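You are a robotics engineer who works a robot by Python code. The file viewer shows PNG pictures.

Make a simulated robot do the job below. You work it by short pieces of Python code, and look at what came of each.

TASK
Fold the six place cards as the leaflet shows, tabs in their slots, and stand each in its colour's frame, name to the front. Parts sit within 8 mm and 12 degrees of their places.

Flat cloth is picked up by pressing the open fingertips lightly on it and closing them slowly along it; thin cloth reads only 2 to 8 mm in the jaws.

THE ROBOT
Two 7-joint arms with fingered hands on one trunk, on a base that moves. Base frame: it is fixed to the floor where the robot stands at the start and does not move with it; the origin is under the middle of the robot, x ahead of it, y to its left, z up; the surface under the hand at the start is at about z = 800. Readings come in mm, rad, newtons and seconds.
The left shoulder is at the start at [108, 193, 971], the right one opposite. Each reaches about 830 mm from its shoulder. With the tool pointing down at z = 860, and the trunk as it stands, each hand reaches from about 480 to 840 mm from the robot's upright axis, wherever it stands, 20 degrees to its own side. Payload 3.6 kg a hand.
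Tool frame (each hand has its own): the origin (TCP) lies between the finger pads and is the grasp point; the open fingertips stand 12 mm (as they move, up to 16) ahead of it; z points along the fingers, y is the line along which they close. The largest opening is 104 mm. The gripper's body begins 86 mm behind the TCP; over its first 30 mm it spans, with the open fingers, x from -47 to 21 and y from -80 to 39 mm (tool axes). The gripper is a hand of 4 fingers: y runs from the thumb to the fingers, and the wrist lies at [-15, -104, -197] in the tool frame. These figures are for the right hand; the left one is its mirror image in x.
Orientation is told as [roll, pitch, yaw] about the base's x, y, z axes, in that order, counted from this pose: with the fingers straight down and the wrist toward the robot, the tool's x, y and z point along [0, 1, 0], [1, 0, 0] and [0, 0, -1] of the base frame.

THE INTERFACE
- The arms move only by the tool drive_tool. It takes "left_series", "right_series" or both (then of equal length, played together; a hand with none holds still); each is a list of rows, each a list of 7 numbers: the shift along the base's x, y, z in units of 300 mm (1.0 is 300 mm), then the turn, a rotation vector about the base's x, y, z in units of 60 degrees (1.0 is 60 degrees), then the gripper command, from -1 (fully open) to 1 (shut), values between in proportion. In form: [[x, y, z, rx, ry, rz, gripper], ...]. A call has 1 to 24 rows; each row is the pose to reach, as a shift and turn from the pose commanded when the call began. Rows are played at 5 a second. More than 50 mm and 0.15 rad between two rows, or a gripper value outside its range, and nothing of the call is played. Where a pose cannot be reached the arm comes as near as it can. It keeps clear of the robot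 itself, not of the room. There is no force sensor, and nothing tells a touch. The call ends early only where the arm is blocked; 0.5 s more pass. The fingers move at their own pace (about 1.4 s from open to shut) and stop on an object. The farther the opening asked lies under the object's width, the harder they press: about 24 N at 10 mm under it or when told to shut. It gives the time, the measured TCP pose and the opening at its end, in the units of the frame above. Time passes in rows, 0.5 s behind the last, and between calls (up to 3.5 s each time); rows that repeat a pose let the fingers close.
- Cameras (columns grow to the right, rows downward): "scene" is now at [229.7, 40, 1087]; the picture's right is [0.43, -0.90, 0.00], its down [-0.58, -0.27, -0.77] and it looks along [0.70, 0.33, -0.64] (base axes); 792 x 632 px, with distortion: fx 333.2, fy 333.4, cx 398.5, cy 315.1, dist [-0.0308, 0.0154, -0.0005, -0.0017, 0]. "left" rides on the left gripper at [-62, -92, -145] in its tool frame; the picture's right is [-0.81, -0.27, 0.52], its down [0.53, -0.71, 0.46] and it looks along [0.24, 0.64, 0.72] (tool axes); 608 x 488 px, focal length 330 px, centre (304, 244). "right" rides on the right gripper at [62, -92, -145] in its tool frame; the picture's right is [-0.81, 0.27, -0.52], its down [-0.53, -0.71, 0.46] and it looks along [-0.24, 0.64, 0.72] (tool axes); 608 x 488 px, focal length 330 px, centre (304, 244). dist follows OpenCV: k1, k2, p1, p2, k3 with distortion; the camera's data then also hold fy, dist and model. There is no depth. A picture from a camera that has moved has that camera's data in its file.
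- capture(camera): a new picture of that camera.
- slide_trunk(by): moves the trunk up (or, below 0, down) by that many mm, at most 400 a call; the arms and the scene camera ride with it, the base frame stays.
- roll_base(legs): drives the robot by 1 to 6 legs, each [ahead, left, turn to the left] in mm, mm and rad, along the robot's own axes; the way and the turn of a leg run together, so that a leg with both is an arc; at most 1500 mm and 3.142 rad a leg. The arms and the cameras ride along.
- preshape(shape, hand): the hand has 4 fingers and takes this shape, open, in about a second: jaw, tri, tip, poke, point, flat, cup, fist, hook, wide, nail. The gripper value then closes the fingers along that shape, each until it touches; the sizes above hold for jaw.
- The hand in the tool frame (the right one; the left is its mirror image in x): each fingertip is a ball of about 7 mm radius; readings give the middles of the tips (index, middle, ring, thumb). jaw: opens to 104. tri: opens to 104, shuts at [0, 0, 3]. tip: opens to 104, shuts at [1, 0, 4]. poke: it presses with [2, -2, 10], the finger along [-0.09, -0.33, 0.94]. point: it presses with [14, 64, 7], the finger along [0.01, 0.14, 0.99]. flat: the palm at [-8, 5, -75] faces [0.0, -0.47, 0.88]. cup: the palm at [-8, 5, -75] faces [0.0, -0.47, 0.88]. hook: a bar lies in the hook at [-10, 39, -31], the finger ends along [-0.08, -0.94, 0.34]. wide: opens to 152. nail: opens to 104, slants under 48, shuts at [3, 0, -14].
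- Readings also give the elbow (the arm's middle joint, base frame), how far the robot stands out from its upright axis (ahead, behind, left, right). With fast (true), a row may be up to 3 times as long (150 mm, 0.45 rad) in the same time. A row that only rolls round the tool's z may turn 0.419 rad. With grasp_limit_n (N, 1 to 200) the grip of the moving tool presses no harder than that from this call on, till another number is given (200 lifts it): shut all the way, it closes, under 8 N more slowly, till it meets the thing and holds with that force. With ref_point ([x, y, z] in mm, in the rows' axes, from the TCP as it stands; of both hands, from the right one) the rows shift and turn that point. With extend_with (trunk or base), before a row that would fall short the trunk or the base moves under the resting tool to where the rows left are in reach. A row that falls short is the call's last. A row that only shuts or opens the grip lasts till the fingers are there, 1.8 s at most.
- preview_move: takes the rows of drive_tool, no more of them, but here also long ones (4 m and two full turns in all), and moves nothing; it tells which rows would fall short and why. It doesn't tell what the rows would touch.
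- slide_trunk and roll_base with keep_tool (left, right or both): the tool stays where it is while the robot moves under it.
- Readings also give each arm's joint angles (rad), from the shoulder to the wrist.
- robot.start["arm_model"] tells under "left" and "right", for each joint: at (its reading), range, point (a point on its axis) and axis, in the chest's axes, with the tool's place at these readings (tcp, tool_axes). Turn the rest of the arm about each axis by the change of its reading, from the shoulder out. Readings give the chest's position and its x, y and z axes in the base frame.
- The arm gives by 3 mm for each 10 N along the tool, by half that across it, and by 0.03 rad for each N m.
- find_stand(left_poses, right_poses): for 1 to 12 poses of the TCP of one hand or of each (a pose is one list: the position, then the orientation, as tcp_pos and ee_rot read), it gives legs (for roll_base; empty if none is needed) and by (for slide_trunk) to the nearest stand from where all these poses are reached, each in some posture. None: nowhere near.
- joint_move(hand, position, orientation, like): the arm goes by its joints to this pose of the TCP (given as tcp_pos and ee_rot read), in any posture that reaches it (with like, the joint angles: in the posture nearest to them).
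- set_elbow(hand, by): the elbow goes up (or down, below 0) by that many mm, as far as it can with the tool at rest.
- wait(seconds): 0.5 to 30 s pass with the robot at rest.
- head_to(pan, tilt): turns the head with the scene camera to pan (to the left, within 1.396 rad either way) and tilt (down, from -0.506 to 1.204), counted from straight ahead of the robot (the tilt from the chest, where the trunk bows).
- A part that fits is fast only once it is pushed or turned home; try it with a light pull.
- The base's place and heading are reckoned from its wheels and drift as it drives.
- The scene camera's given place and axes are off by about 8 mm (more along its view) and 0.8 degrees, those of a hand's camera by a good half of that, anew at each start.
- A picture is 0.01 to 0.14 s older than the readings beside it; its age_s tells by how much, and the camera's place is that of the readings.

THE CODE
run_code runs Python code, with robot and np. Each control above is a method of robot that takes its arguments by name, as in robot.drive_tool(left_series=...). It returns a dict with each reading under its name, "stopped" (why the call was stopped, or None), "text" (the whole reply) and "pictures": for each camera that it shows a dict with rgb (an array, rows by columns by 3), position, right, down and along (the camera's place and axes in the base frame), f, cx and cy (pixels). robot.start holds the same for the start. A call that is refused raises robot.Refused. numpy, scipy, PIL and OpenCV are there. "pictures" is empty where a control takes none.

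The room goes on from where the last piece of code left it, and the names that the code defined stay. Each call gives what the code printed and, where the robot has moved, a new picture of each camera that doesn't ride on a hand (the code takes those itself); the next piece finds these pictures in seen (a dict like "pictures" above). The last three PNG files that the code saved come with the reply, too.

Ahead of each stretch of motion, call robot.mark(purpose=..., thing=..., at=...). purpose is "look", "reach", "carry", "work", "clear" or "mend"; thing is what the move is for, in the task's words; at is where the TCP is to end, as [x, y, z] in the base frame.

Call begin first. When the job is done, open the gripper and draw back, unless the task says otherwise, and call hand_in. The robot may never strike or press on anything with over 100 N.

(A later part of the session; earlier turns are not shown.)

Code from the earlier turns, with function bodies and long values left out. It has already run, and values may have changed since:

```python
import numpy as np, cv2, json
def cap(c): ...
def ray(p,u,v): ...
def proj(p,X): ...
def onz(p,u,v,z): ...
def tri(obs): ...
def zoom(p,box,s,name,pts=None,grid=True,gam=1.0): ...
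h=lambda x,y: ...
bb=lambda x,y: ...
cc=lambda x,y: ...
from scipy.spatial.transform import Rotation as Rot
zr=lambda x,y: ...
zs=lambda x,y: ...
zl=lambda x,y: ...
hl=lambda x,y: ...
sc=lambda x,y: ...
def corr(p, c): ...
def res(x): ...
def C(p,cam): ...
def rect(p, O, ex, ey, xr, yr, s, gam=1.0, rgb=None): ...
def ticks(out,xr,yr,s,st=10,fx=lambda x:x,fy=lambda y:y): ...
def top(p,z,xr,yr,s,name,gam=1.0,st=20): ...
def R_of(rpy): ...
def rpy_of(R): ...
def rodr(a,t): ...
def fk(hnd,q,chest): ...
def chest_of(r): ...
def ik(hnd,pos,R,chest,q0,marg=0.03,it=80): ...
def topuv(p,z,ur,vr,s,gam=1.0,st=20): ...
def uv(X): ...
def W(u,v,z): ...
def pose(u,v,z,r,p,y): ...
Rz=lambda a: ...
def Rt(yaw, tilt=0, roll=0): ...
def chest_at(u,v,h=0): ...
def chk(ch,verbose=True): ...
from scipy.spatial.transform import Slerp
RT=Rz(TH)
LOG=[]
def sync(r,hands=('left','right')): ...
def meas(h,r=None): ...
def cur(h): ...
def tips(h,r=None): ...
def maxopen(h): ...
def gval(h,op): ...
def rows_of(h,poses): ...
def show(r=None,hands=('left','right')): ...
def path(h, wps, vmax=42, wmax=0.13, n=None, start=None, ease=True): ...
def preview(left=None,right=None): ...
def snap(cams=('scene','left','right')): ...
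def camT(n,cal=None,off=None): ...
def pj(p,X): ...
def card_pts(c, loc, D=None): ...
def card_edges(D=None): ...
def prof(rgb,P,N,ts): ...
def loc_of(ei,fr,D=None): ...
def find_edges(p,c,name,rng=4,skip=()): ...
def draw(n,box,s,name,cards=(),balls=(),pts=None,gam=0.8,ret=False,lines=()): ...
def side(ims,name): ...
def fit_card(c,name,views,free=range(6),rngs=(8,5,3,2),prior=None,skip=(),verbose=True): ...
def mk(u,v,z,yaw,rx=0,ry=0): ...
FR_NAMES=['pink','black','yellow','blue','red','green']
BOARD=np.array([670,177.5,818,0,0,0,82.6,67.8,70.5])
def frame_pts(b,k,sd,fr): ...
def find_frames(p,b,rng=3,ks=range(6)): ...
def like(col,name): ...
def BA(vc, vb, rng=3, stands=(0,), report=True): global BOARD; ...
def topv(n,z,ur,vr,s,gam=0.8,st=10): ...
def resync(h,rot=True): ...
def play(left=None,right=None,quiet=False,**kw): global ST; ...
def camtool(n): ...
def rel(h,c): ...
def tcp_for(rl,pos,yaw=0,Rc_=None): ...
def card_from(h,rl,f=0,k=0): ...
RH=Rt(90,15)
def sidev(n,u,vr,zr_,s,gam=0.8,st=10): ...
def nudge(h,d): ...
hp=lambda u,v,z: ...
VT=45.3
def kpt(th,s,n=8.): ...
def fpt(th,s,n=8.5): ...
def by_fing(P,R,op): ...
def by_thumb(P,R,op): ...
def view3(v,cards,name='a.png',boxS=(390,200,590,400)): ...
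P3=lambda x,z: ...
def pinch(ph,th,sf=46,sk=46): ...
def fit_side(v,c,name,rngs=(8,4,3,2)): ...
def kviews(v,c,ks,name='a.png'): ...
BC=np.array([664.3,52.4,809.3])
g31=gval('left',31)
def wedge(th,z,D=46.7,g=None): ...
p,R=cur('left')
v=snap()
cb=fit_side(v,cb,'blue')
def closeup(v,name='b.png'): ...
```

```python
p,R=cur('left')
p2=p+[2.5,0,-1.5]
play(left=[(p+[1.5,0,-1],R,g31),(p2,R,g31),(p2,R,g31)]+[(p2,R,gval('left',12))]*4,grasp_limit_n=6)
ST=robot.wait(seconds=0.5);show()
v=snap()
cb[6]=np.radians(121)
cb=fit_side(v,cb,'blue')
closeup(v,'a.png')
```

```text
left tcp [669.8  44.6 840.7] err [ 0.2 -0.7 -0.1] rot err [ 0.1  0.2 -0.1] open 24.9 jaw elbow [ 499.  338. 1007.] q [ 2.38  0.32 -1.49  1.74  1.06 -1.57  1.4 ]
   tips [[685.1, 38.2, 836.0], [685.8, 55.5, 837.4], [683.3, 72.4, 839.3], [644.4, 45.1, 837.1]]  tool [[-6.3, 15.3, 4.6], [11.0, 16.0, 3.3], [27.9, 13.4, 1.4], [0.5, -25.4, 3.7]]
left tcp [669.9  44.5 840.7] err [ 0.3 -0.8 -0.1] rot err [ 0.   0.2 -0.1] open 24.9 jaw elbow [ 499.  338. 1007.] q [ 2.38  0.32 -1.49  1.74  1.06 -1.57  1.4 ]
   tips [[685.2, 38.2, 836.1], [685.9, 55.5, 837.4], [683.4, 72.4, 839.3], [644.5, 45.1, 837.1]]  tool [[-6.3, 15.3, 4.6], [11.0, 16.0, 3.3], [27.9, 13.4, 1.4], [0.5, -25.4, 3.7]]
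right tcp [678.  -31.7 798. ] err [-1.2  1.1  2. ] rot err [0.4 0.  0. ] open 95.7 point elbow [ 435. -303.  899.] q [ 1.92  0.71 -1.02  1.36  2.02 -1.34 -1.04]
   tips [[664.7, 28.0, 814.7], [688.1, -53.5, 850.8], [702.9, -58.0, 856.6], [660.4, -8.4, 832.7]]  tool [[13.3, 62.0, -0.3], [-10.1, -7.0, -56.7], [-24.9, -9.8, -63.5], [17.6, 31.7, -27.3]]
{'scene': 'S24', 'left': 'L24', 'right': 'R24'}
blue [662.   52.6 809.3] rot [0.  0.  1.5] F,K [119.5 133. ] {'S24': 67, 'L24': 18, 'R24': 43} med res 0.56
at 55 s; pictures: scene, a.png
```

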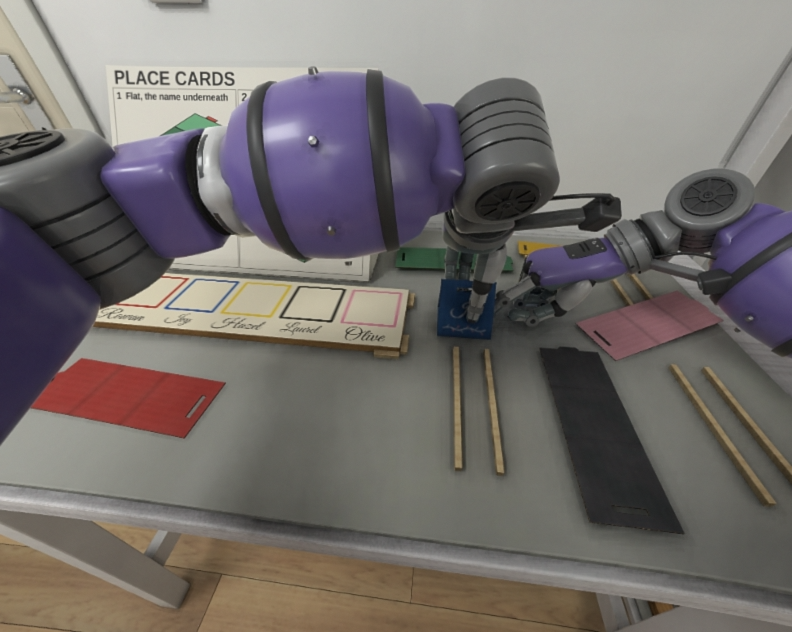

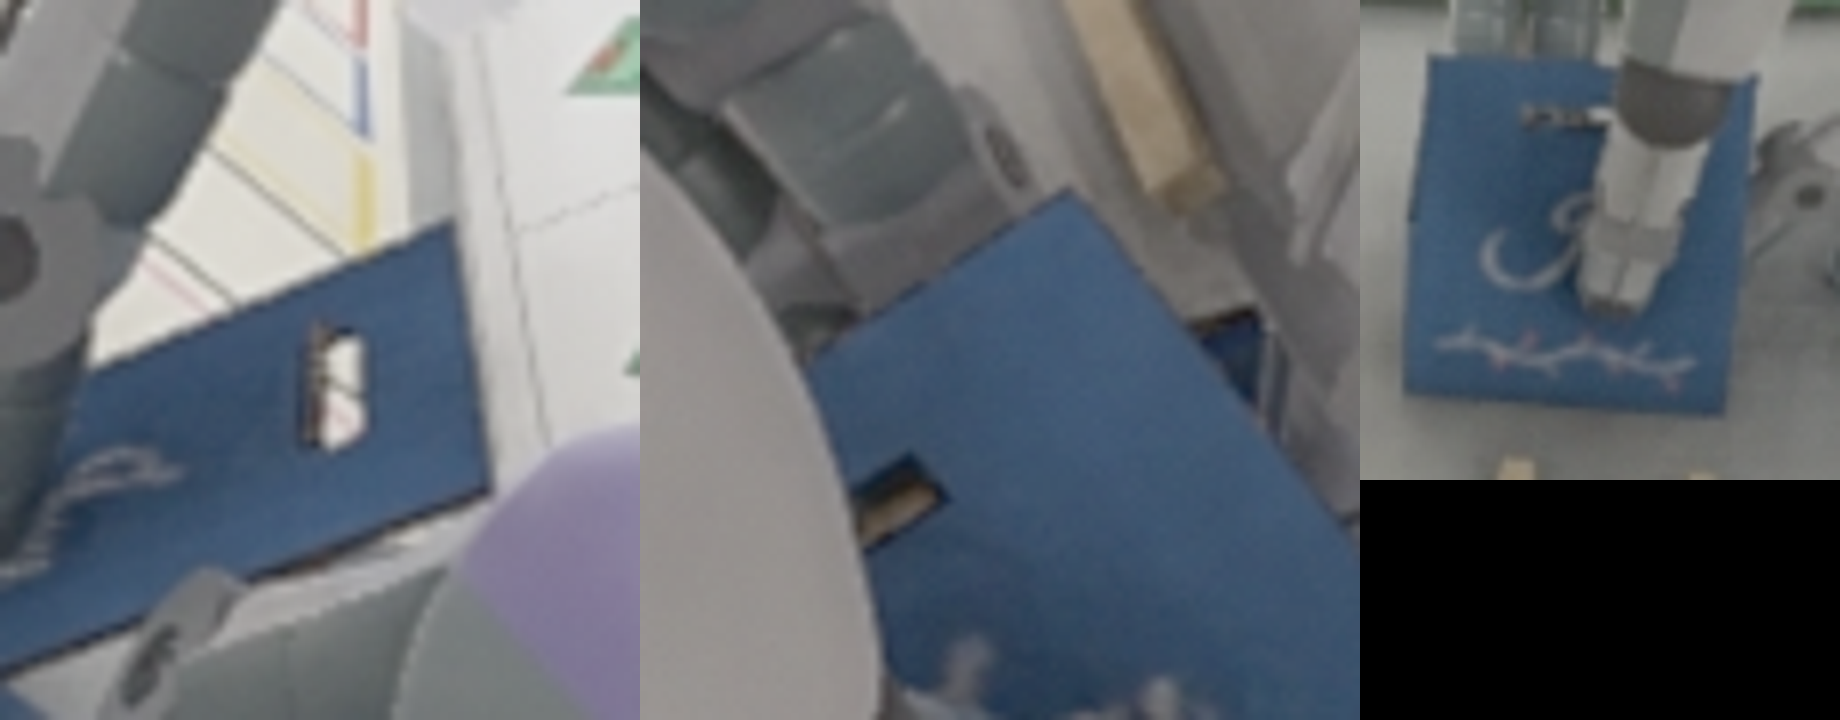

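```python
p,R=cur('left')
robot.mark(purpose='work',thing='blue place card, check the tuck',at=list(W(*p)))
g36=gval('left',36)
play(left=[(p+[1,0,0],R,g36),(p+[2,0,0],R,g36),(p+[2,0,0],R,g36)])
v=snap();cb=fit_side(v,cb,'blue');closeup(v,'a.png')
play(left=[(p+[-1,0,1],R,g36),(p+[-3,0,3],R,g36),(p+[-5,0,6],R,g36),(p+[-5,0,8],R,g36)])
v=snap();cb=fit_side(v,cb,'blue',rngs=(14,8,4,3,2));closeup(v,'b.png')
```

```text
left tcp [669.9  45.3 840. ] err [-1.7 -0.  -0.8] rot err [ 0.1  0.2 -0.1] open 35.2 jaw elbow [ 499.  340. 1004.] q [ 2.38  0.32 -1.49  1.74  1.06 -1.56  1.4 ]
   tips [[690.2, 39.1, 835.9], [690.6, 56.4, 836.9], [688.4, 72.6, 838.9], [638.5, 46.1, 836.9]]  tool [[-6.1, 20.3, 4.0], [11.2, 20.7, 3.0], [27.4, 18.4, 1.1], [0.8, -31.4, 3.2]]
{'scene': 'S25', 'left': 'L25', 'right': 'R25'}
blue [662.   53.  809.3] rot [0.  0.  1.3] F,K [119.4 133. ] {'S25': 67, 'L25': 27, 'R25': 49} med res 0.44
left tcp [663.8  45.5 846.9] err [-0.8  0.2 -1.9] rot err [ 0.1  0.2 -0.1] open 34.1 jaw elbow [ 496.  343. 1011.] q [ 2.39  0.33 -1.48  1.76  1.07 -1.58  1.41]
   tips [[687.6, 39.1, 842.4], [689.1, 56.3, 843.0], [687.9, 73.1, 846.8], [638.4, 45.0, 844.5]]  tool [[-6.4, 23.8, 4.4], [10.8, 25.3, 3.8], [27.6, 24.0, 0.1], [-0.6, -25.4, 2.5]]
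{'scene': 'S26', 'left': 'L26', 'right': 'R26'}
blue [661.9  53.1 809.3] rot [0.  0.  1.1] F,K [119.5 133. ] {'S26': 66, 'L26': 28, 'R26': 53} med res 0.42
at 57 s; pictures: scene, a.png, b.png
```

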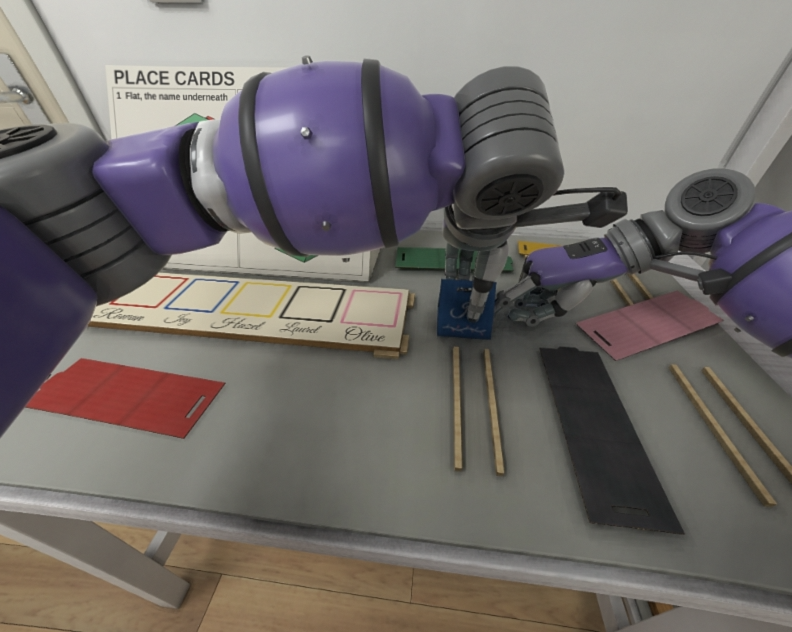

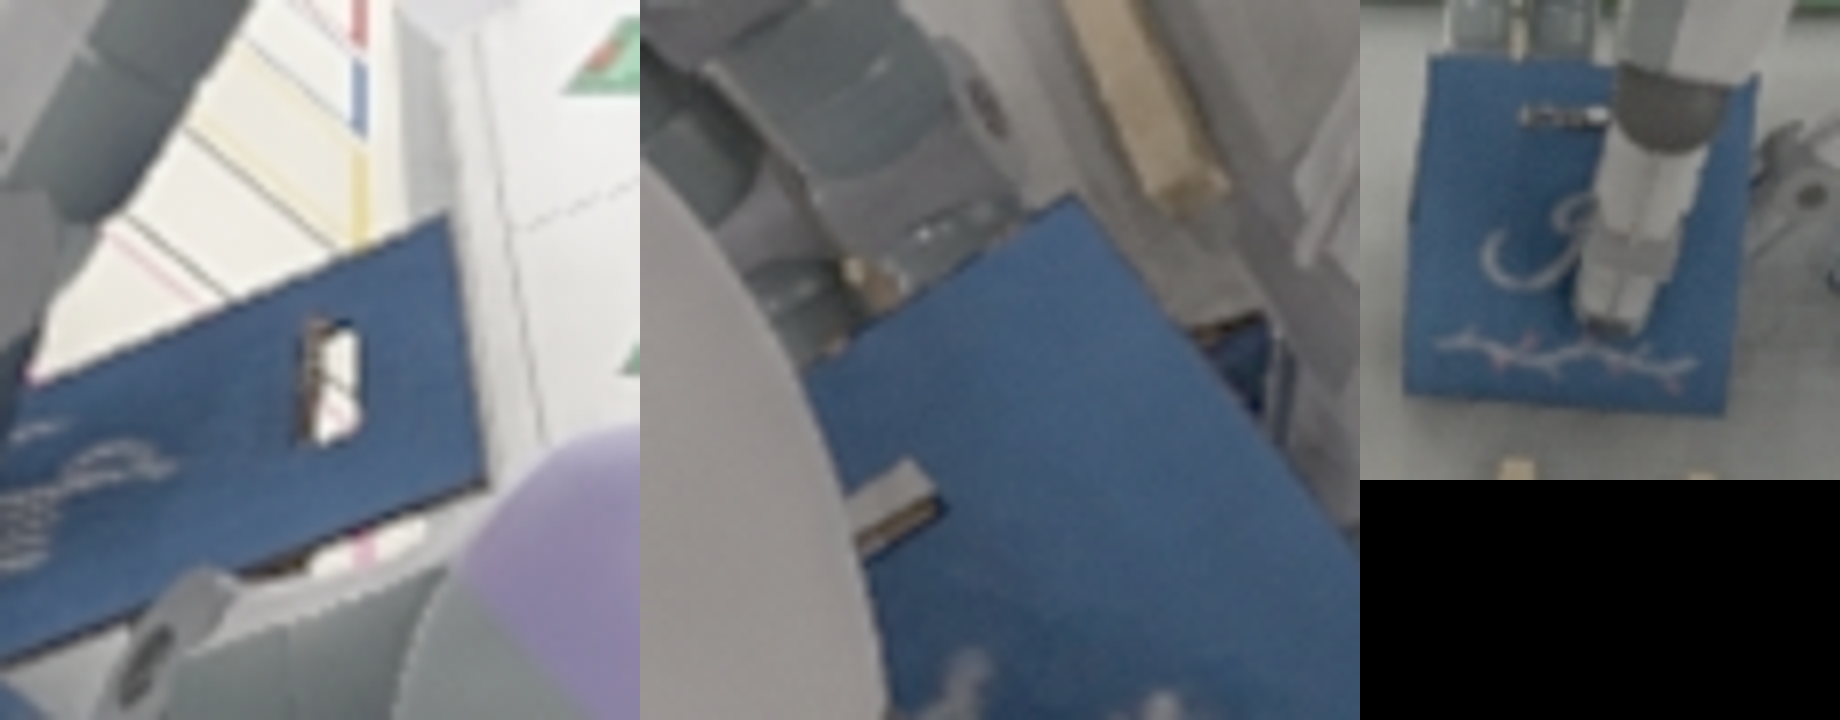

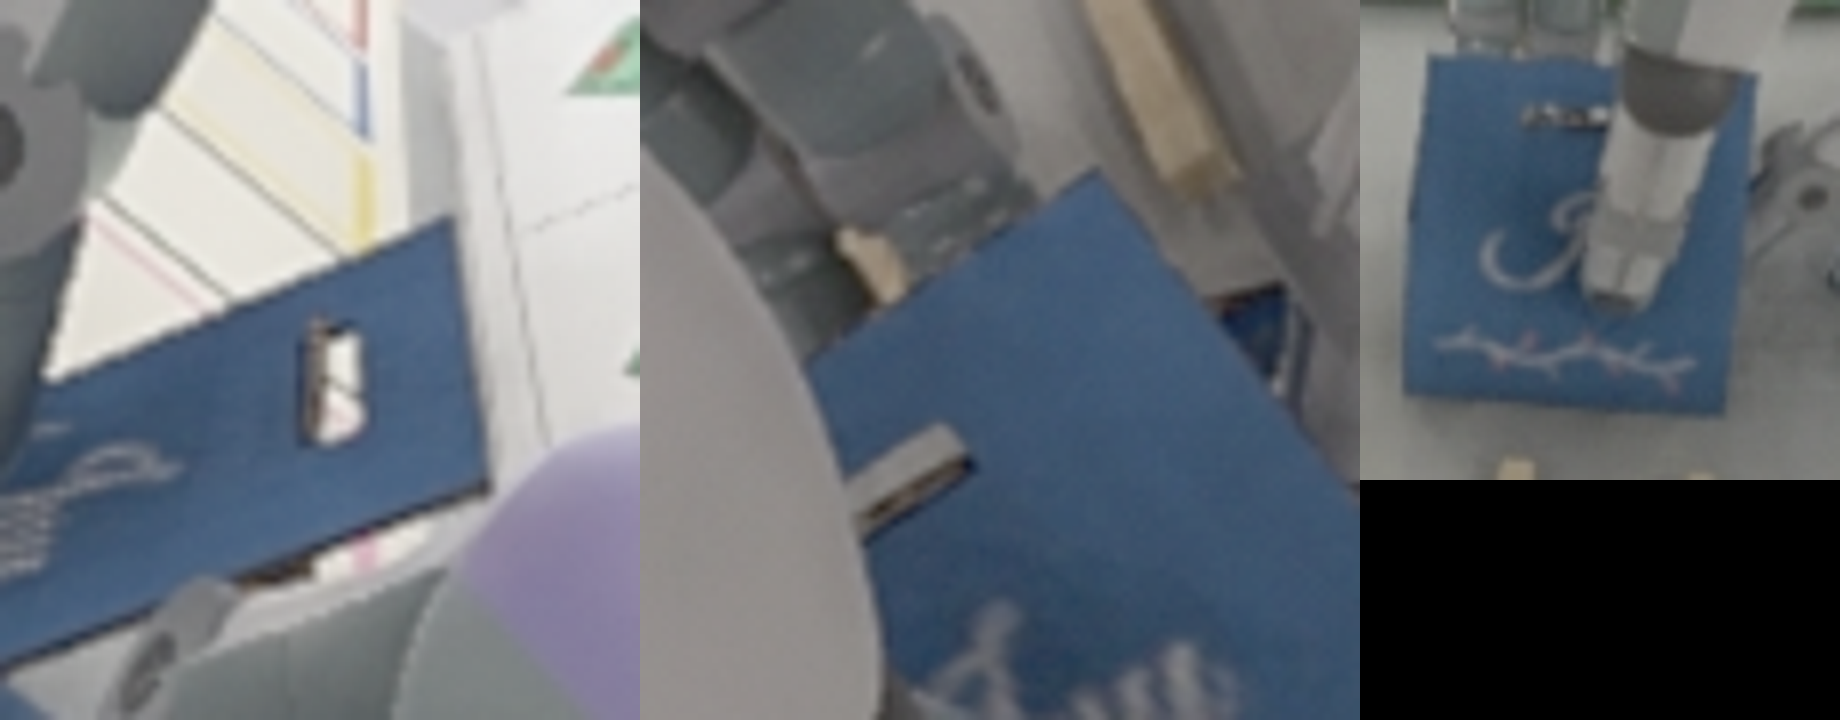

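```python
def right_out():
    return [(hp(665,28,815),RH,-1),(hp(665,27,819),RH,-1),(hp(665,15,820),RH,-1),(hp(665,-8,826),RH,-1),(hp(665,-35,845),RH,-1)]
p,R=cur('left');p=np.array([665.,VT,849.5]);gc=gval('left',6)
robot.mark(purpose='carry',thing='blue place card',at=list(W(667.8,413,862)))
play(left=[(p,R,g36)]+[(p,R,gc)]*4,grasp_limit_n=4)
play(right=right_out())
play(left=[(p+[0,0,z],R,gc) for z in (4,12,22,30)])
v=snap()
cb=np.r_[663,52.6,839.3,0,0,0.01,np.radians(119.5),np.radians(122)]
cb=fit_card(cb,'blue',list(v.values()),free=range(6),rngs=(14,8,4,3,2),skip=(7,8,9))
view3(v,[cb])
```

```text
left tcp [663.7  44.2 848.3] err [-1.3 -1.1 -1.2] rot err [ 0.1 -0.2 -0.2] open 16.9 jaw elbow [ 497.  342. 1011.] q [ 2.39  0.32 -1.48  1.76  1.07 -1.59  1.41]
   tips [[679.0, 38.7, 844.2], [678.6, 55.4, 844.1], [675.8, 72.0, 847.4], [646.0, 44.6, 845.0]]  tool [[-5.5, 15.3, 4.1], [11.2, 14.8, 4.3], [27.8, 12.0, 1.0], [0.3, -17.7, 3.2]]
right tcp [679.3 -97.5 833.5] err [ 0.1 -1.5  3.5] rot err [-0.  -0.1 -0. ] open 0.2 point elbow [ 424. -322.  920.] q [ 1.99  0.79 -0.99  1.26  2.09 -1.48 -1.11]
   tips [[665.9, -36.7, 849.6], [689.4, -118.9, 886.5], [704.2, -123.4, 892.3], [661.7, -73.9, 868.0]]  tool [[13.5, 62.9, 0.1], [-10.1, -7.0, -56.7], [-24.9, -9.8, -63.5], [17.6, 31.7, -27.3]]
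left tcp [663.5  45.1 877.2] err [-1.5 -0.2 -2.3] rot err [ 0.1  0.1 -0.2] open 12.2 jaw elbow [ 496.  334. 1022.] q [ 2.43  0.31 -1.44  1.73  1.12 -1.62  1.37]
   tips [[673.4, 38.7, 874.0], [677.2, 55.6, 874.6], [674.3, 71.6, 877.5], [651.8, 44.4, 874.8]]  tool [[-6.4, 9.9, 3.2], [10.6, 13.6, 2.6], [26.6, 10.7, -0.3], [-0.7, -11.7, 2.4]]
{'scene': 'S27', 'left': 'L27', 'right': 'R27'}
blue [672.7  48.1 839.6] rot [-0.6  2.8 -9.1] F,K [119.5 122. ] {'S27': 48, 'L27': 8, 'R27': 8} med res 0.40
at 61 s; pictures: scene, a.png
```

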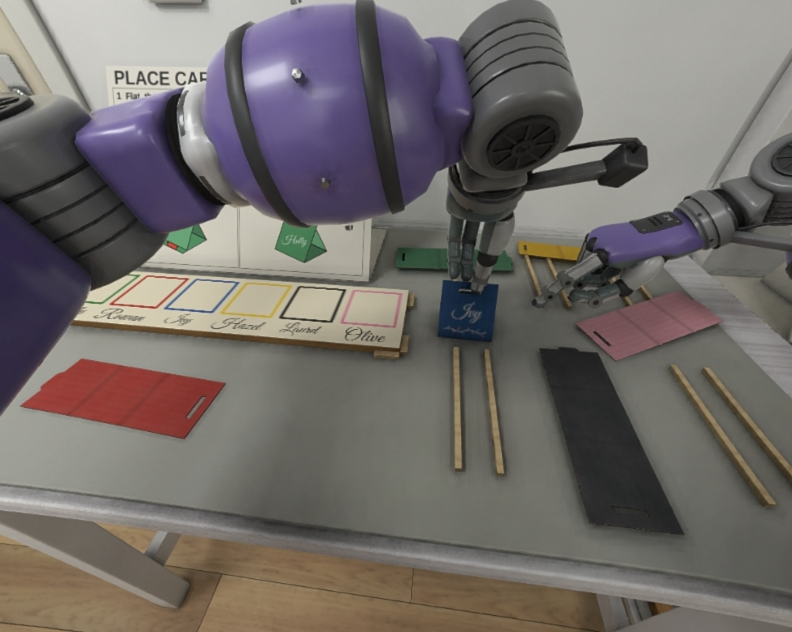

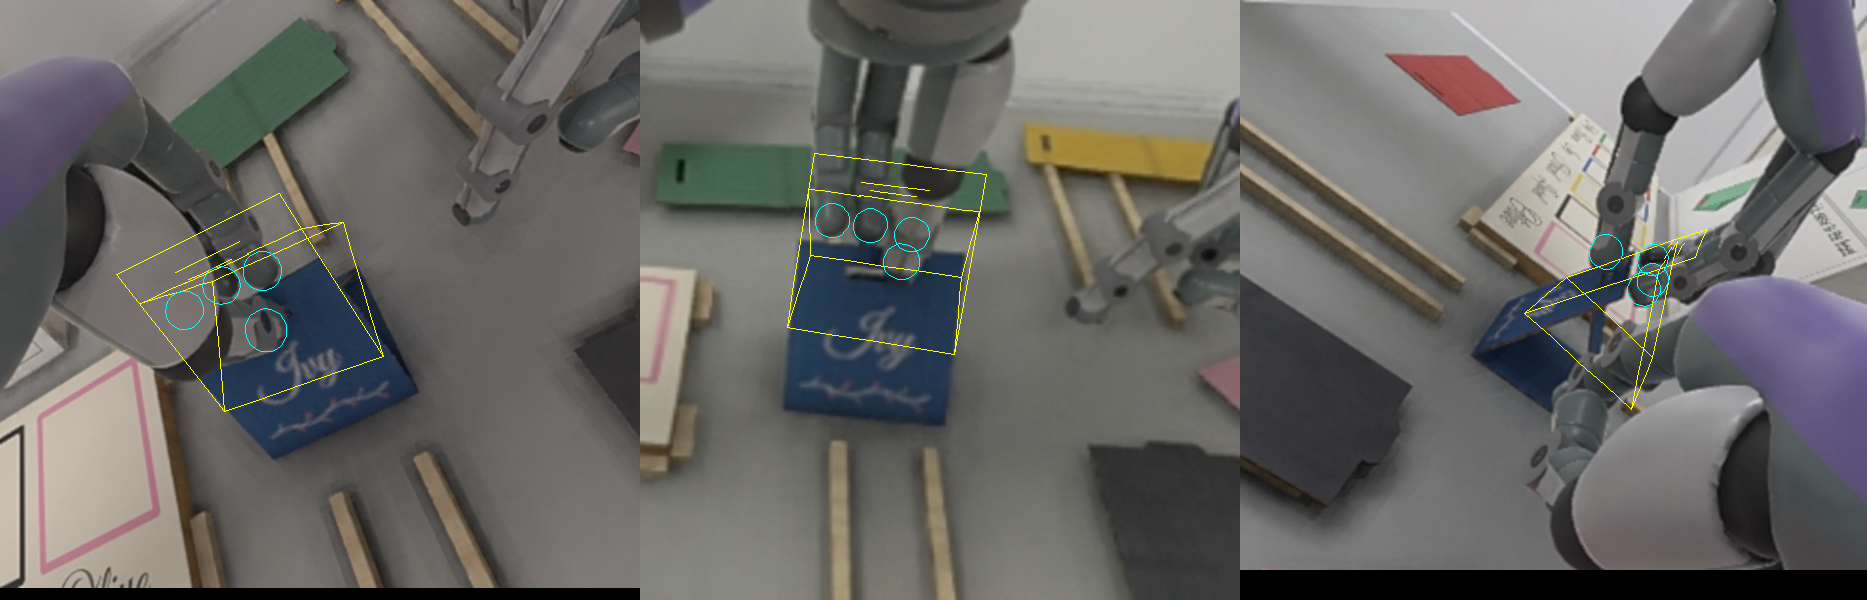

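```python
def tent(u,v_,z,yaw=0): return np.r_[u,v_,z,0,0,np.radians(yaw),np.radians(119.5),np.radians(122)]
SK=(2,3,4,5,7,8,9)
cb=fit_card(tent(662,52,809.3),'blue',list(v.values()),free=[0,1,5,6],rngs=(8,4,3,2),skip=SK)
for n in v.values(): fit_card(cb,'blue',[n],free=[0,1,5],rngs=(4,3,2),skip=SK)
view3(v,[cb])
ch=(RT.T@chest_of(ST)[0],RT.T@chest_of(ST)[1])
for tl in (-30,-22):
    q=ST['left_joint angles']
    for n,p in [('jig',(667,46,870)),('up',(660,100,960))]+[(FR_NAMES[k],(672,175.2+81.9*k-5.5,881)) for k in range(6)]:
        q,e=ik('left',np.array(p,float),Rt(0,tl),ch,q,it=200);_,_,P,_=fk('left',q,ch)
        print(tl,n,'err %.1f'%e,q.round(2),'elbow',P[3].round(),'wrist',P[5].round())
```

```text
blue [660.2  51.4 809.3] rot [ 0.  0. -1.] F,K [119.9 122. ] {'S27': 49, 'L27': 22, 'R27': 40} med res 0.27
blue [660.9  51.1 809.3] rot [ 0.   0.  -1.3] F,K [119.9 122. ] {'S27': 49} med res 0.16
blue [661.8  52.2 809.3] rot [ 0.   0.  -0.2] F,K [119.9 122. ] {'L27': 26} med res 0.24
blue [660.7  55.7 809.3] rot [ 0.   0.  -1.5] F,K [119.9 122. ] {'R27': 40} med res 0.24
-30 jig err 0.2 [ 2.41  0.14 -1.39  1.13  1.51 -1.75  1.  ] elbow [ 504.  283. 1021.] wrist [ 675.   61. 1093.]
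-30 up err 0.0 [ 2.55  0.23 -1.32  1.1   1.59 -1.9   0.91] elbow [ 490.  311. 1066.] wrist [ 668.  115. 1183.]
-30 pink err 0.0 [ 2.4   0.45 -1.36  1.32  1.53 -1.79  0.86] elbow [ 484.  380. 1017.] wrist [ 680.  185. 1104.]
-30 black err 0.2 [ 2.39  0.64 -1.35  1.36  1.53 -1.8   0.73] elbow [ 460.  431. 1012.] wrist [ 680.  267. 1104.]
-30 yellow err 0.1 [ 2.39  0.78 -1.34  1.32  1.52 -1.8   0.54] elbow [ 434.  468. 1009.] wrist [ 680.  348. 1104.]
-30 blue err 0.2 [ 2.4   0.88 -1.35  1.2   1.49 -1.8   0.32] elbow [ 414.  491. 1008.] wrist [ 680.  430. 1104.]
-30 red err 0.0 [ 2.43  0.91 -1.36  0.96  1.45 -1.79  0.05] elbow [ 406.  497. 1011.] wrist [ 680.  512. 1104.]
-30 green err 0.1 [ 2.49  0.78 -1.39  0.42  1.37 -1.74 -0.36] elbow [ 431.  467. 1030.] wrist [ 680.  594. 1104.]
-22 jig err 0.0 [ 2.41  0.2  -1.39  1.32  1.43 -1.69  1.1 ] elbow [ 502.  303. 1022.] wrist [ 644.   61. 1092.]
-22 up err 0.0 [ 2.55  0.3  -1.31  1.29  1.52 -1.84  1.  ] elbow [ 487.  333. 1065.] wrist [ 637.  115. 1182.]
-22 pink err 0.0 [ 2.4   0.52 -1.35  1.49  1.45 -1.72  0.95] elbow [ 476.  400. 1016.] wrist [ 649.  185. 1103.]
-22 black err 0.1 [ 2.39  0.71 -1.34  1.53  1.46 -1.71  0.8 ] elbow [ 447.  452. 1009.] wrist [ 649.  267. 1103.]
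-22 yellow err 0.1 [ 2.38  0.87 -1.32  1.5   1.47 -1.7   0.61] elbow [ 416.  489. 1004.] wrist [ 649.  348. 1103.]
-22 blue err 0.2 [ 2.38  0.98 -1.32  1.38  1.47 -1.69  0.39] elbow [ 391.  512. 1001.] wrist [ 649.  430. 1103.]
-22 red err 0.3 [ 2.39  1.03 -1.32  1.18  1.45 -1.68  0.14] elbow [ 378.  522. 1002.] wrist [ 649.  512. 1103.]
-22 green err 0.0 [ 2.43  0.99 -1.32  0.82  1.42 -1.66 -0.18] elbow [ 387.  514. 1010.] wrist [ 649.  594. 1103.]
at 61 s; pictures: a.png
```

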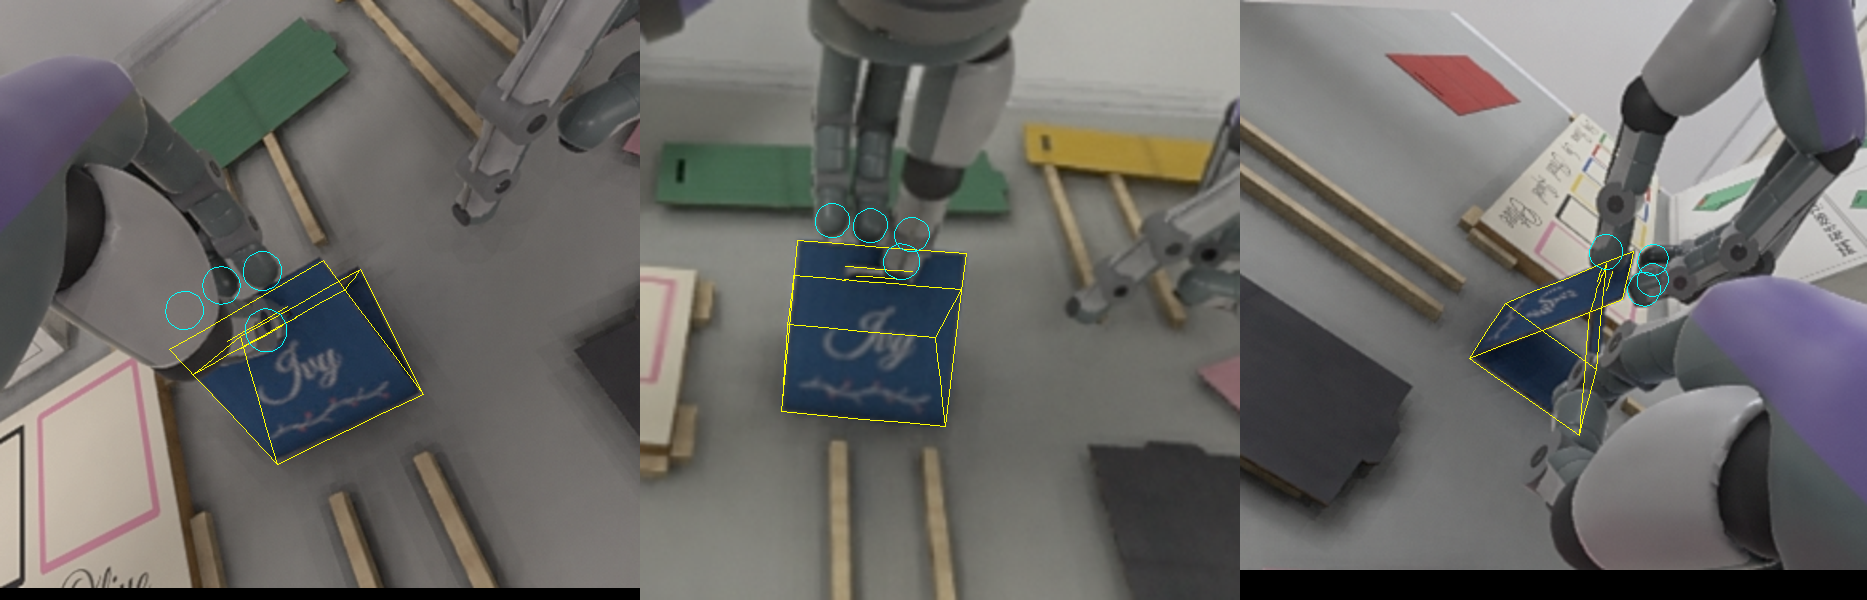

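```python
nudge('left',[-1.2,-0.3,-1.8])
def lip_tcp(c,s=69.5,dv=-5.5):
    return card_pts(c,[[-30-s,dv,0.5]])[0],Rot.from_rotvec(c[3:6]).as_matrix()@Rt(0,-30)
cb=tent(661,51.5,809.3,-0.8)
pg,Rg=lip_tcp(cb);p,R=cur('left');g28=gval('left',28)
robot.mark(purpose='mend',thing='blue place card',at=list(W(*pg)))
s=[(p+[0,0,1],R,g28)]+path('left',[(pg+[0,0,5],Rt(-0.5,-18),g28),(pg,Rg,g28)],start=(p+[0,0,1],R,g28),wmax=0.12)
preview(left=s);play(left=s+[s[-1]])
v=snap()
view3(v,[cb])
```

```text
every row is in reach
left fingertips at the last pose, as now bent (base frame): [[660.0, 136.0, 863.0], [661.0, 153.0, 861.0], [659.0, 169.0, 864.0], [642.0, 140.0, 874.0]]
left tcp [666.5  46.  870.3] err [0.9 0.  0.8] rot err [-0.   0.3 -0.3] open 27.9 jaw elbow [ 505.  283. 1016.] q [ 2.39  0.13 -1.36  1.13  1.49 -1.77  0.97]
   tips [[682.2, 39.7, 857.1], [684.0, 56.8, 856.7], [685.4, 72.7, 859.3], [646.1, 46.3, 878.5]]  tool [[-5.9, 20.3, 3.4], [11.2, 21.8, 3.0], [27.1, 21.4, 0.2], [-0.1, -21.8, 3.2]]
{'scene': 'S28', 'left': 'L28', 'right': 'R28'}
at 63 s; pictures: scene, a.png
```

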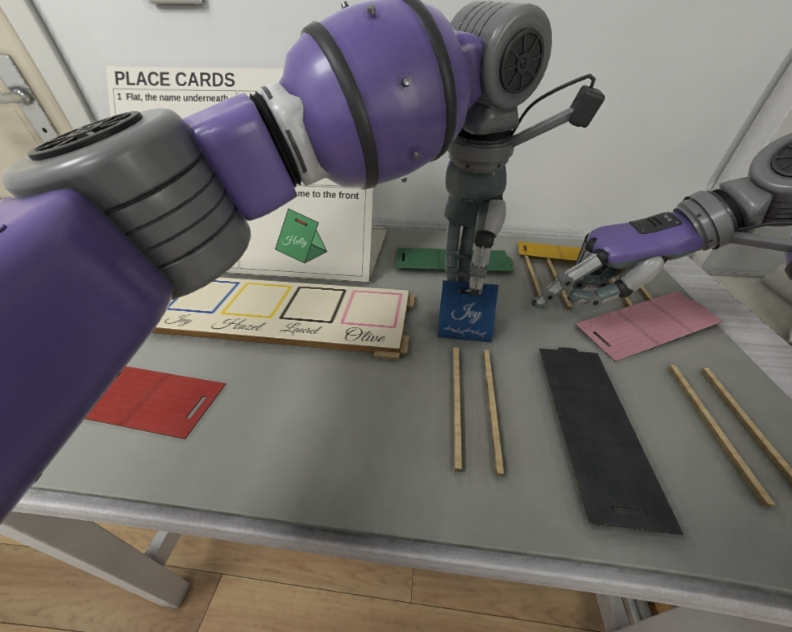

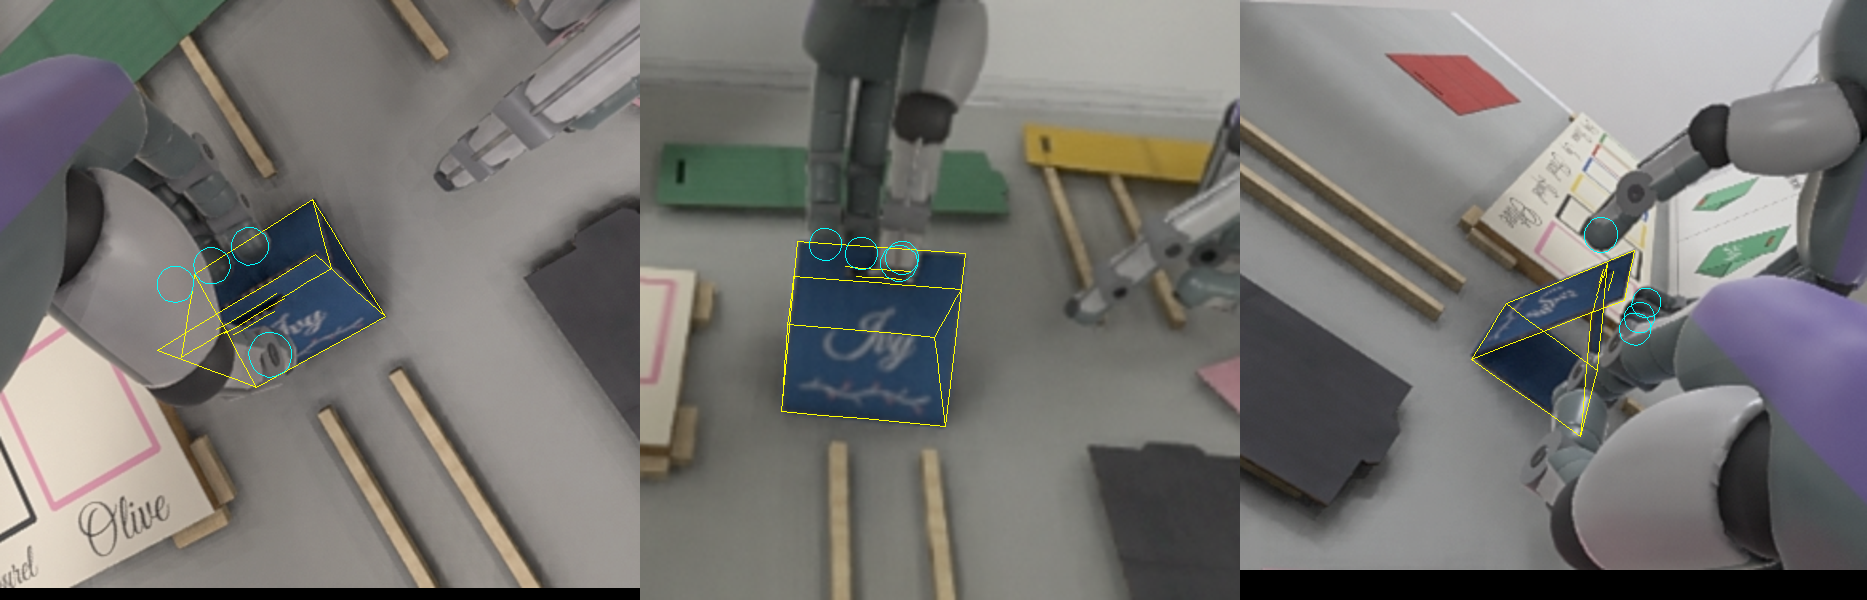

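```python
pg=pg+[-0.7,0,-0.8]
play(left=[(pg,Rg,1.0)]*4,grasp_limit_n=8)
robot.mark(purpose='carry',thing='blue place card',at=list(W(672,415,881)))
play(left=[(pg+[0,0,z],Rg,1.0) for z in (4,12,22,30)])
v=snap()
c_=cb.copy();c_[2]+=30
c_=fit_card(c_,'blue',list(v.values()),free=range(6),rngs=(12,8,4,3,2),skip=SK)
view3(v,[c_])
```

```text
left tcp [666.7  45.  869.5] err [ 1.8 -0.9  0.8] rot err [-0.   0.1 -0.2] open 2.6 jaw elbow [ 505.  283. 1016.] q [ 2.39  0.14 -1.36  1.13  1.49 -1.77  0.98]
   tips [[669.5, 38.7, 863.3], [669.4, 56.4, 863.7], [674.2, 72.0, 865.5], [655.4, 45.8, 873.2]]  tool [[-6.3, 5.7, 3.9], [11.4, 5.1, 3.7], [27.1, 8.1, -0.1], [0.6, -11.6, 2.5]]
left tcp [664.4  45.9 899.4] err [-0.5 -0.1  0.7] rot err [-0.   0.1 -0.2] open 0.0 jaw elbow [ 504.  274. 1032.] q [ 2.44  0.11 -1.33  1.09  1.51 -1.81  0.96]
   tips [[665.3, 40.0, 893.8], [664.9, 56.9, 895.7], [665.1, 73.8, 898.6], [655.1, 44.9, 901.0]]  tool [[-5.8, 3.7, 4.3], [11.0, 2.2, 3.0], [27.9, 0.6, 0.5], [-1.1, -8.8, 3.3]]
{'scene': 'S29', 'left': 'L29', 'right': 'R29'}
blue [653.2  50.2 840.1] rot [1.1 3.2 7.2] F,K [119.5 122. ] {'S29': 42, 'L29': 24, 'R29': 37} med res 0.39
at 66 s; pictures: scene, a.png
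```

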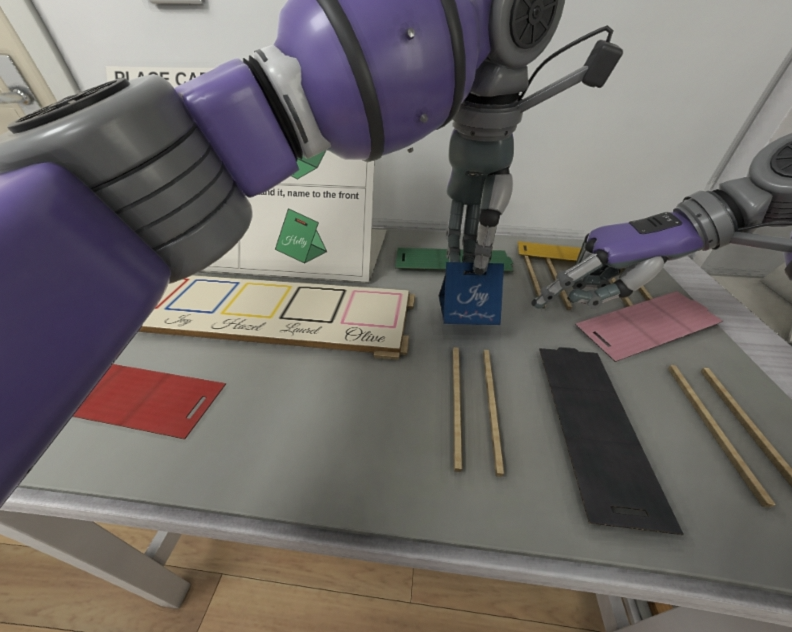

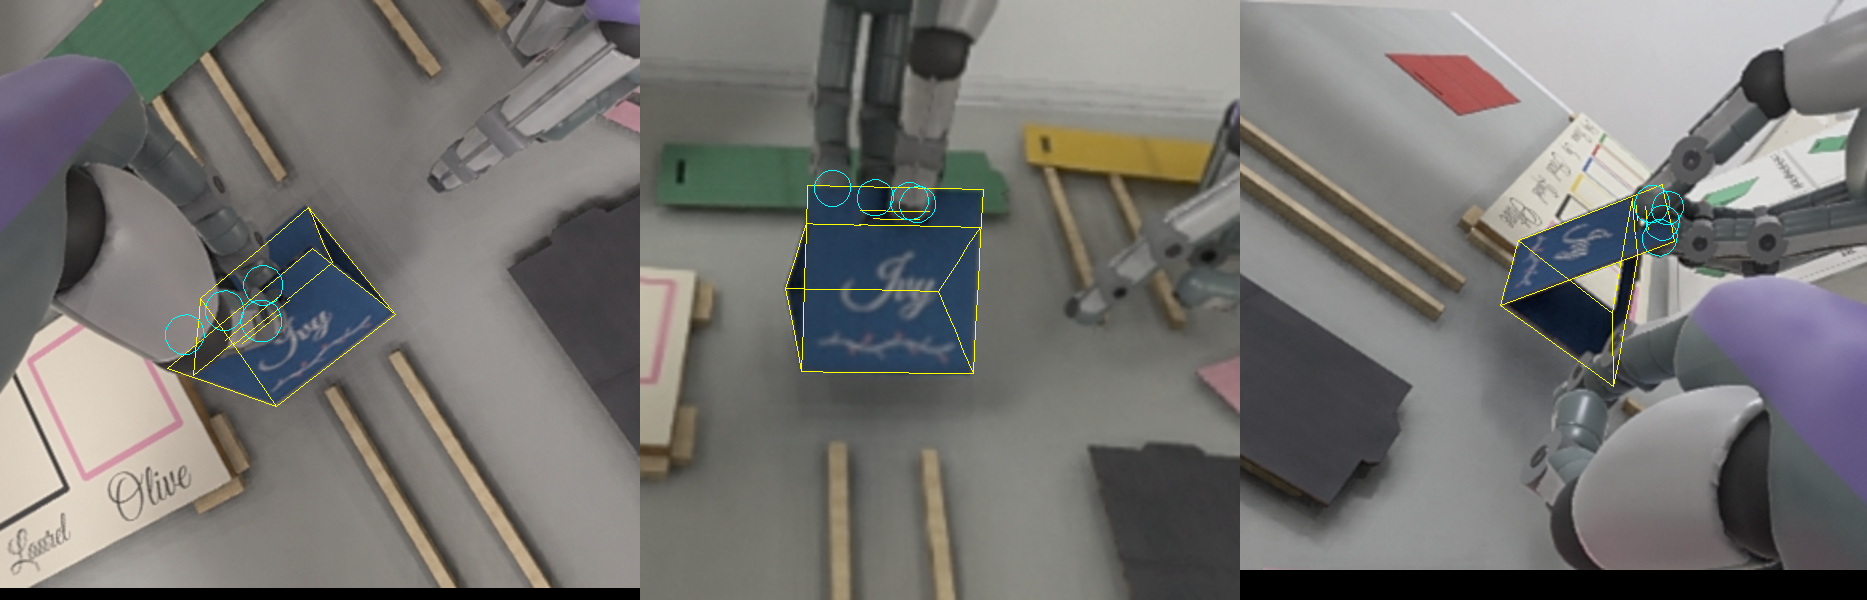

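```python
def frame_c(name):
    k=FR_NAMES.index(name);return Rot.from_rotvec(BOARD[3:6]).apply([0,k*BOARD[6],0])+BOARD[:3]
rl=rel('left',c_);fc=frame_c('blue')+[0,0,1.0];print(fc)
pt,Rp=tcp_for(rl,fc);p,R=cur('left')
s=path('left',[(p*0.75+pt*0.25+[-5,0,22],Slerp([0,1],Rot.from_matrix([R,Rp]))(.4).as_matrix(),1.),(pt+[0,-35,26],Rp,1.),(pt+[0,0,7],Rp,1.)],vmax=36)
robot.mark(purpose='carry',thing='blue place card',at=list(W(*pt)))
preview(left=s);play(left=s+[s[-1]])
v=snap(('scene','left'))
c_=card_from('left',rl,*cb[6:])
c_=fit_card(c_,'blue',list(v.values()),free=range(6),rngs=(8,4,3,2),skip=SK)
def frl(name):
    f=frame_c(name);return [[f+[a*BOARD[8]/2,b*BOARD[7]/2,0] for a,b in((1,1),(1,-1),(-1,-1),(-1,1),(1,1))]]
def viewf(v,c,name,fn='a.png'):
    q=pj(camT(v['scene']),frame_c(name)+[0,0,25])[0].astype(int)
    side([draw(v['left'],(150,170,450,470),2.8,None,[c],[],ret=True,lines=frl(name)),draw(v['scene'],(q[0]-70,q[1]-70,q[0]+70,q[1]+70),6,None,[c],[],ret=True,lines=frl(name))],fn)
viewf(v,c_,'blue')
```

```text
[667.448 420.86  820.861]
every row is in reach
left fingertips at the last pose, as now bent (base frame): [[611.0, 503.0, 882.0], [609.0, 520.0, 884.0], [609.0, 537.0, 887.0], [599.0, 508.0, 889.0]]
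left tcp [677.3 417.3 887.4] err [2.  0.8 0.3] rot err [0.1 0.2 0. ] open 0.0 jaw elbow [ 410.  494. 1011.] q [ 2.44  0.89 -1.38  1.2   1.54 -1.74  0.18]
   tips [[677.4, 411.2, 882.7], [679.4, 428.0, 883.6], [680.8, 443.9, 886.5], [668.4, 418.1, 889.0]]  tool [[-5.9, 3.0, 3.8], [11.0, 2.2, 3.0], [26.9, 0.0, 0.6], [-0.5, -8.6, 2.6]]
{'scene': 'S30', 'left': 'L30'}
blue [670.3 421.5 826.7] rot [ 1.1 -0.6  0.6] F,K [119.5 122. ] {'S30': 34, 'L30': 21} med res 0.14
at 69 s; pictures: scene, a.png
```

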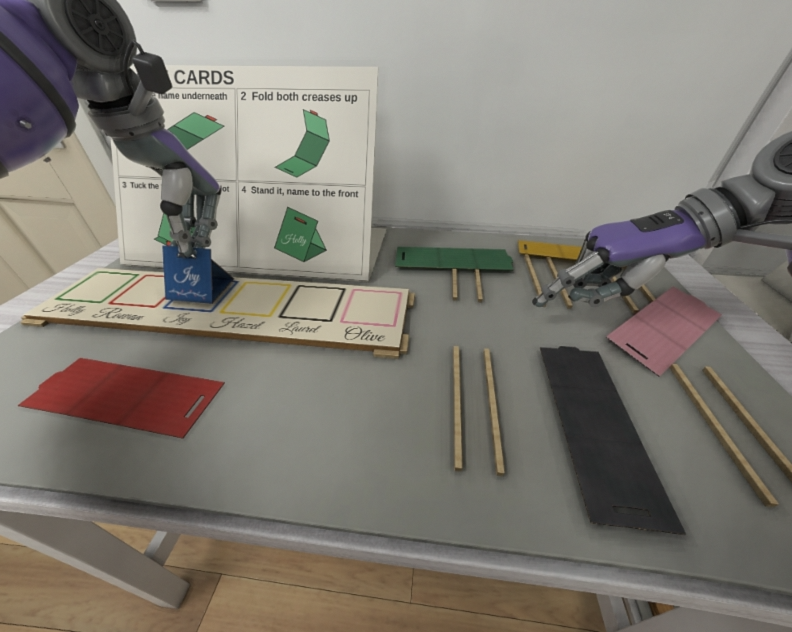

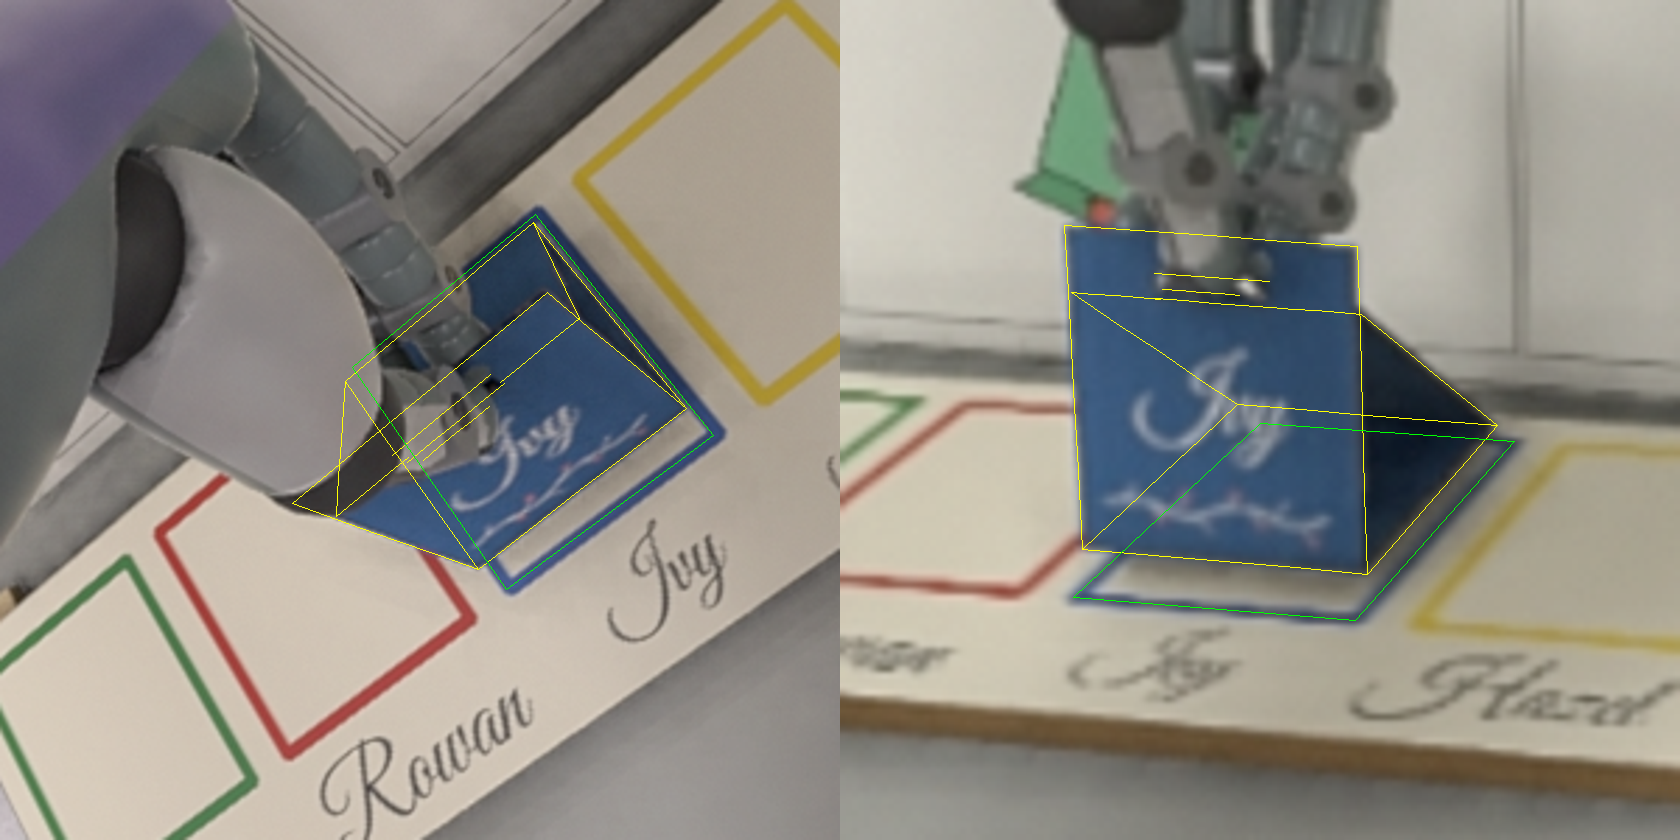

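```python
show(hands=('right',))
for t in LOG[-3:]: print([l for l in t.split('\n') if l.startswith(('time','right_f','right_tcp','right_op','chest p','right_el','trunk'))])
vr=snap(('right',))
side([draw('S29',(520,200,792,420),3.2,None,[],[],ret=True),draw('S30',(520,200,792,420),3.2,None,[],[],ret=True)],'a.png')
side([draw('R29',(0,0,608,488),1.4,None,[],[],ret=True),draw(vr['right'],(0,0,608,488),1.4,None,[],[],ret=True)],'b.png')
```

```text
right tcp [679.5 -97.4 833.2] err [ 0.3 -1.4  3.2] rot err [-0.2  0.  -0. ] open 0.2 point elbow [ 427. -321.  919.] q [ 1.99  0.79 -0.99  1.27  2.09 -1.49 -1.11]
   tips [[666.0, -36.6, 849.2], [689.5, -118.7, 886.2], [704.3, -123.2, 892.1], [661.9, -73.8, 867.7]]  tool [[13.5, 62.9, 0.1], [-10.1, -7.0, -56.7], [-24.9, -9.8, -63.5], [17.6, 31.7, -27.3]]
['time_s: 64.6', 'right_tcp_pos: [686.4, 1.7, 833.2]', 'right_opening: 0.2', 'right_fingertips: [[13.5, 62.9, 0.1], [-10.1, -7.0, -56.7], [-24.9, -9.8, -63.5], [17.6, 31.7, -27.3]]', 'right_elbow: [466.1, -258.0, 923.8]', 'trunk travel left (down, up): [-200.0, 336.0]', 'chest position: [165.8, 102.0, 982.8]']
['time_s: 66.1', 'right_tcp_pos: [686.4, 1.8, 833.2]', 'right_opening: 0.2', 'right_fingertips: [[13.5, 62.9, 0.1], [-10.1, -7.0, -56.7], [-24.9, -9.8, -63.5], [17.6, 31.7, -27.3]]', 'right_elbow: [466.1, -258.0, 923.8]', 'trunk travel left (down, up): [-200.0, 336.0]', 'chest position: [165.8, 102.0, 982.8]']
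['time_s: 69.3', 'right_tcp_pos: [686.4, 1.6, 833.2]', 'right_opening: 0.2', 'right_fingertips: [[13.5, 62.9, 0.1], [-10.1, -7.0, -56.7], [-24.9, -9.8, -63.5], [17.6, 31.7, -27.3]]', 'right_elbow: [469.3, -256.2, 919.2]', 'trunk travel left (down, up): [-200.0, 336.0]', 'chest position: [166.8, 101.7, 981.2]']
{'right': 'R31'}
at 69 s; pictures: a.png, b.png
```

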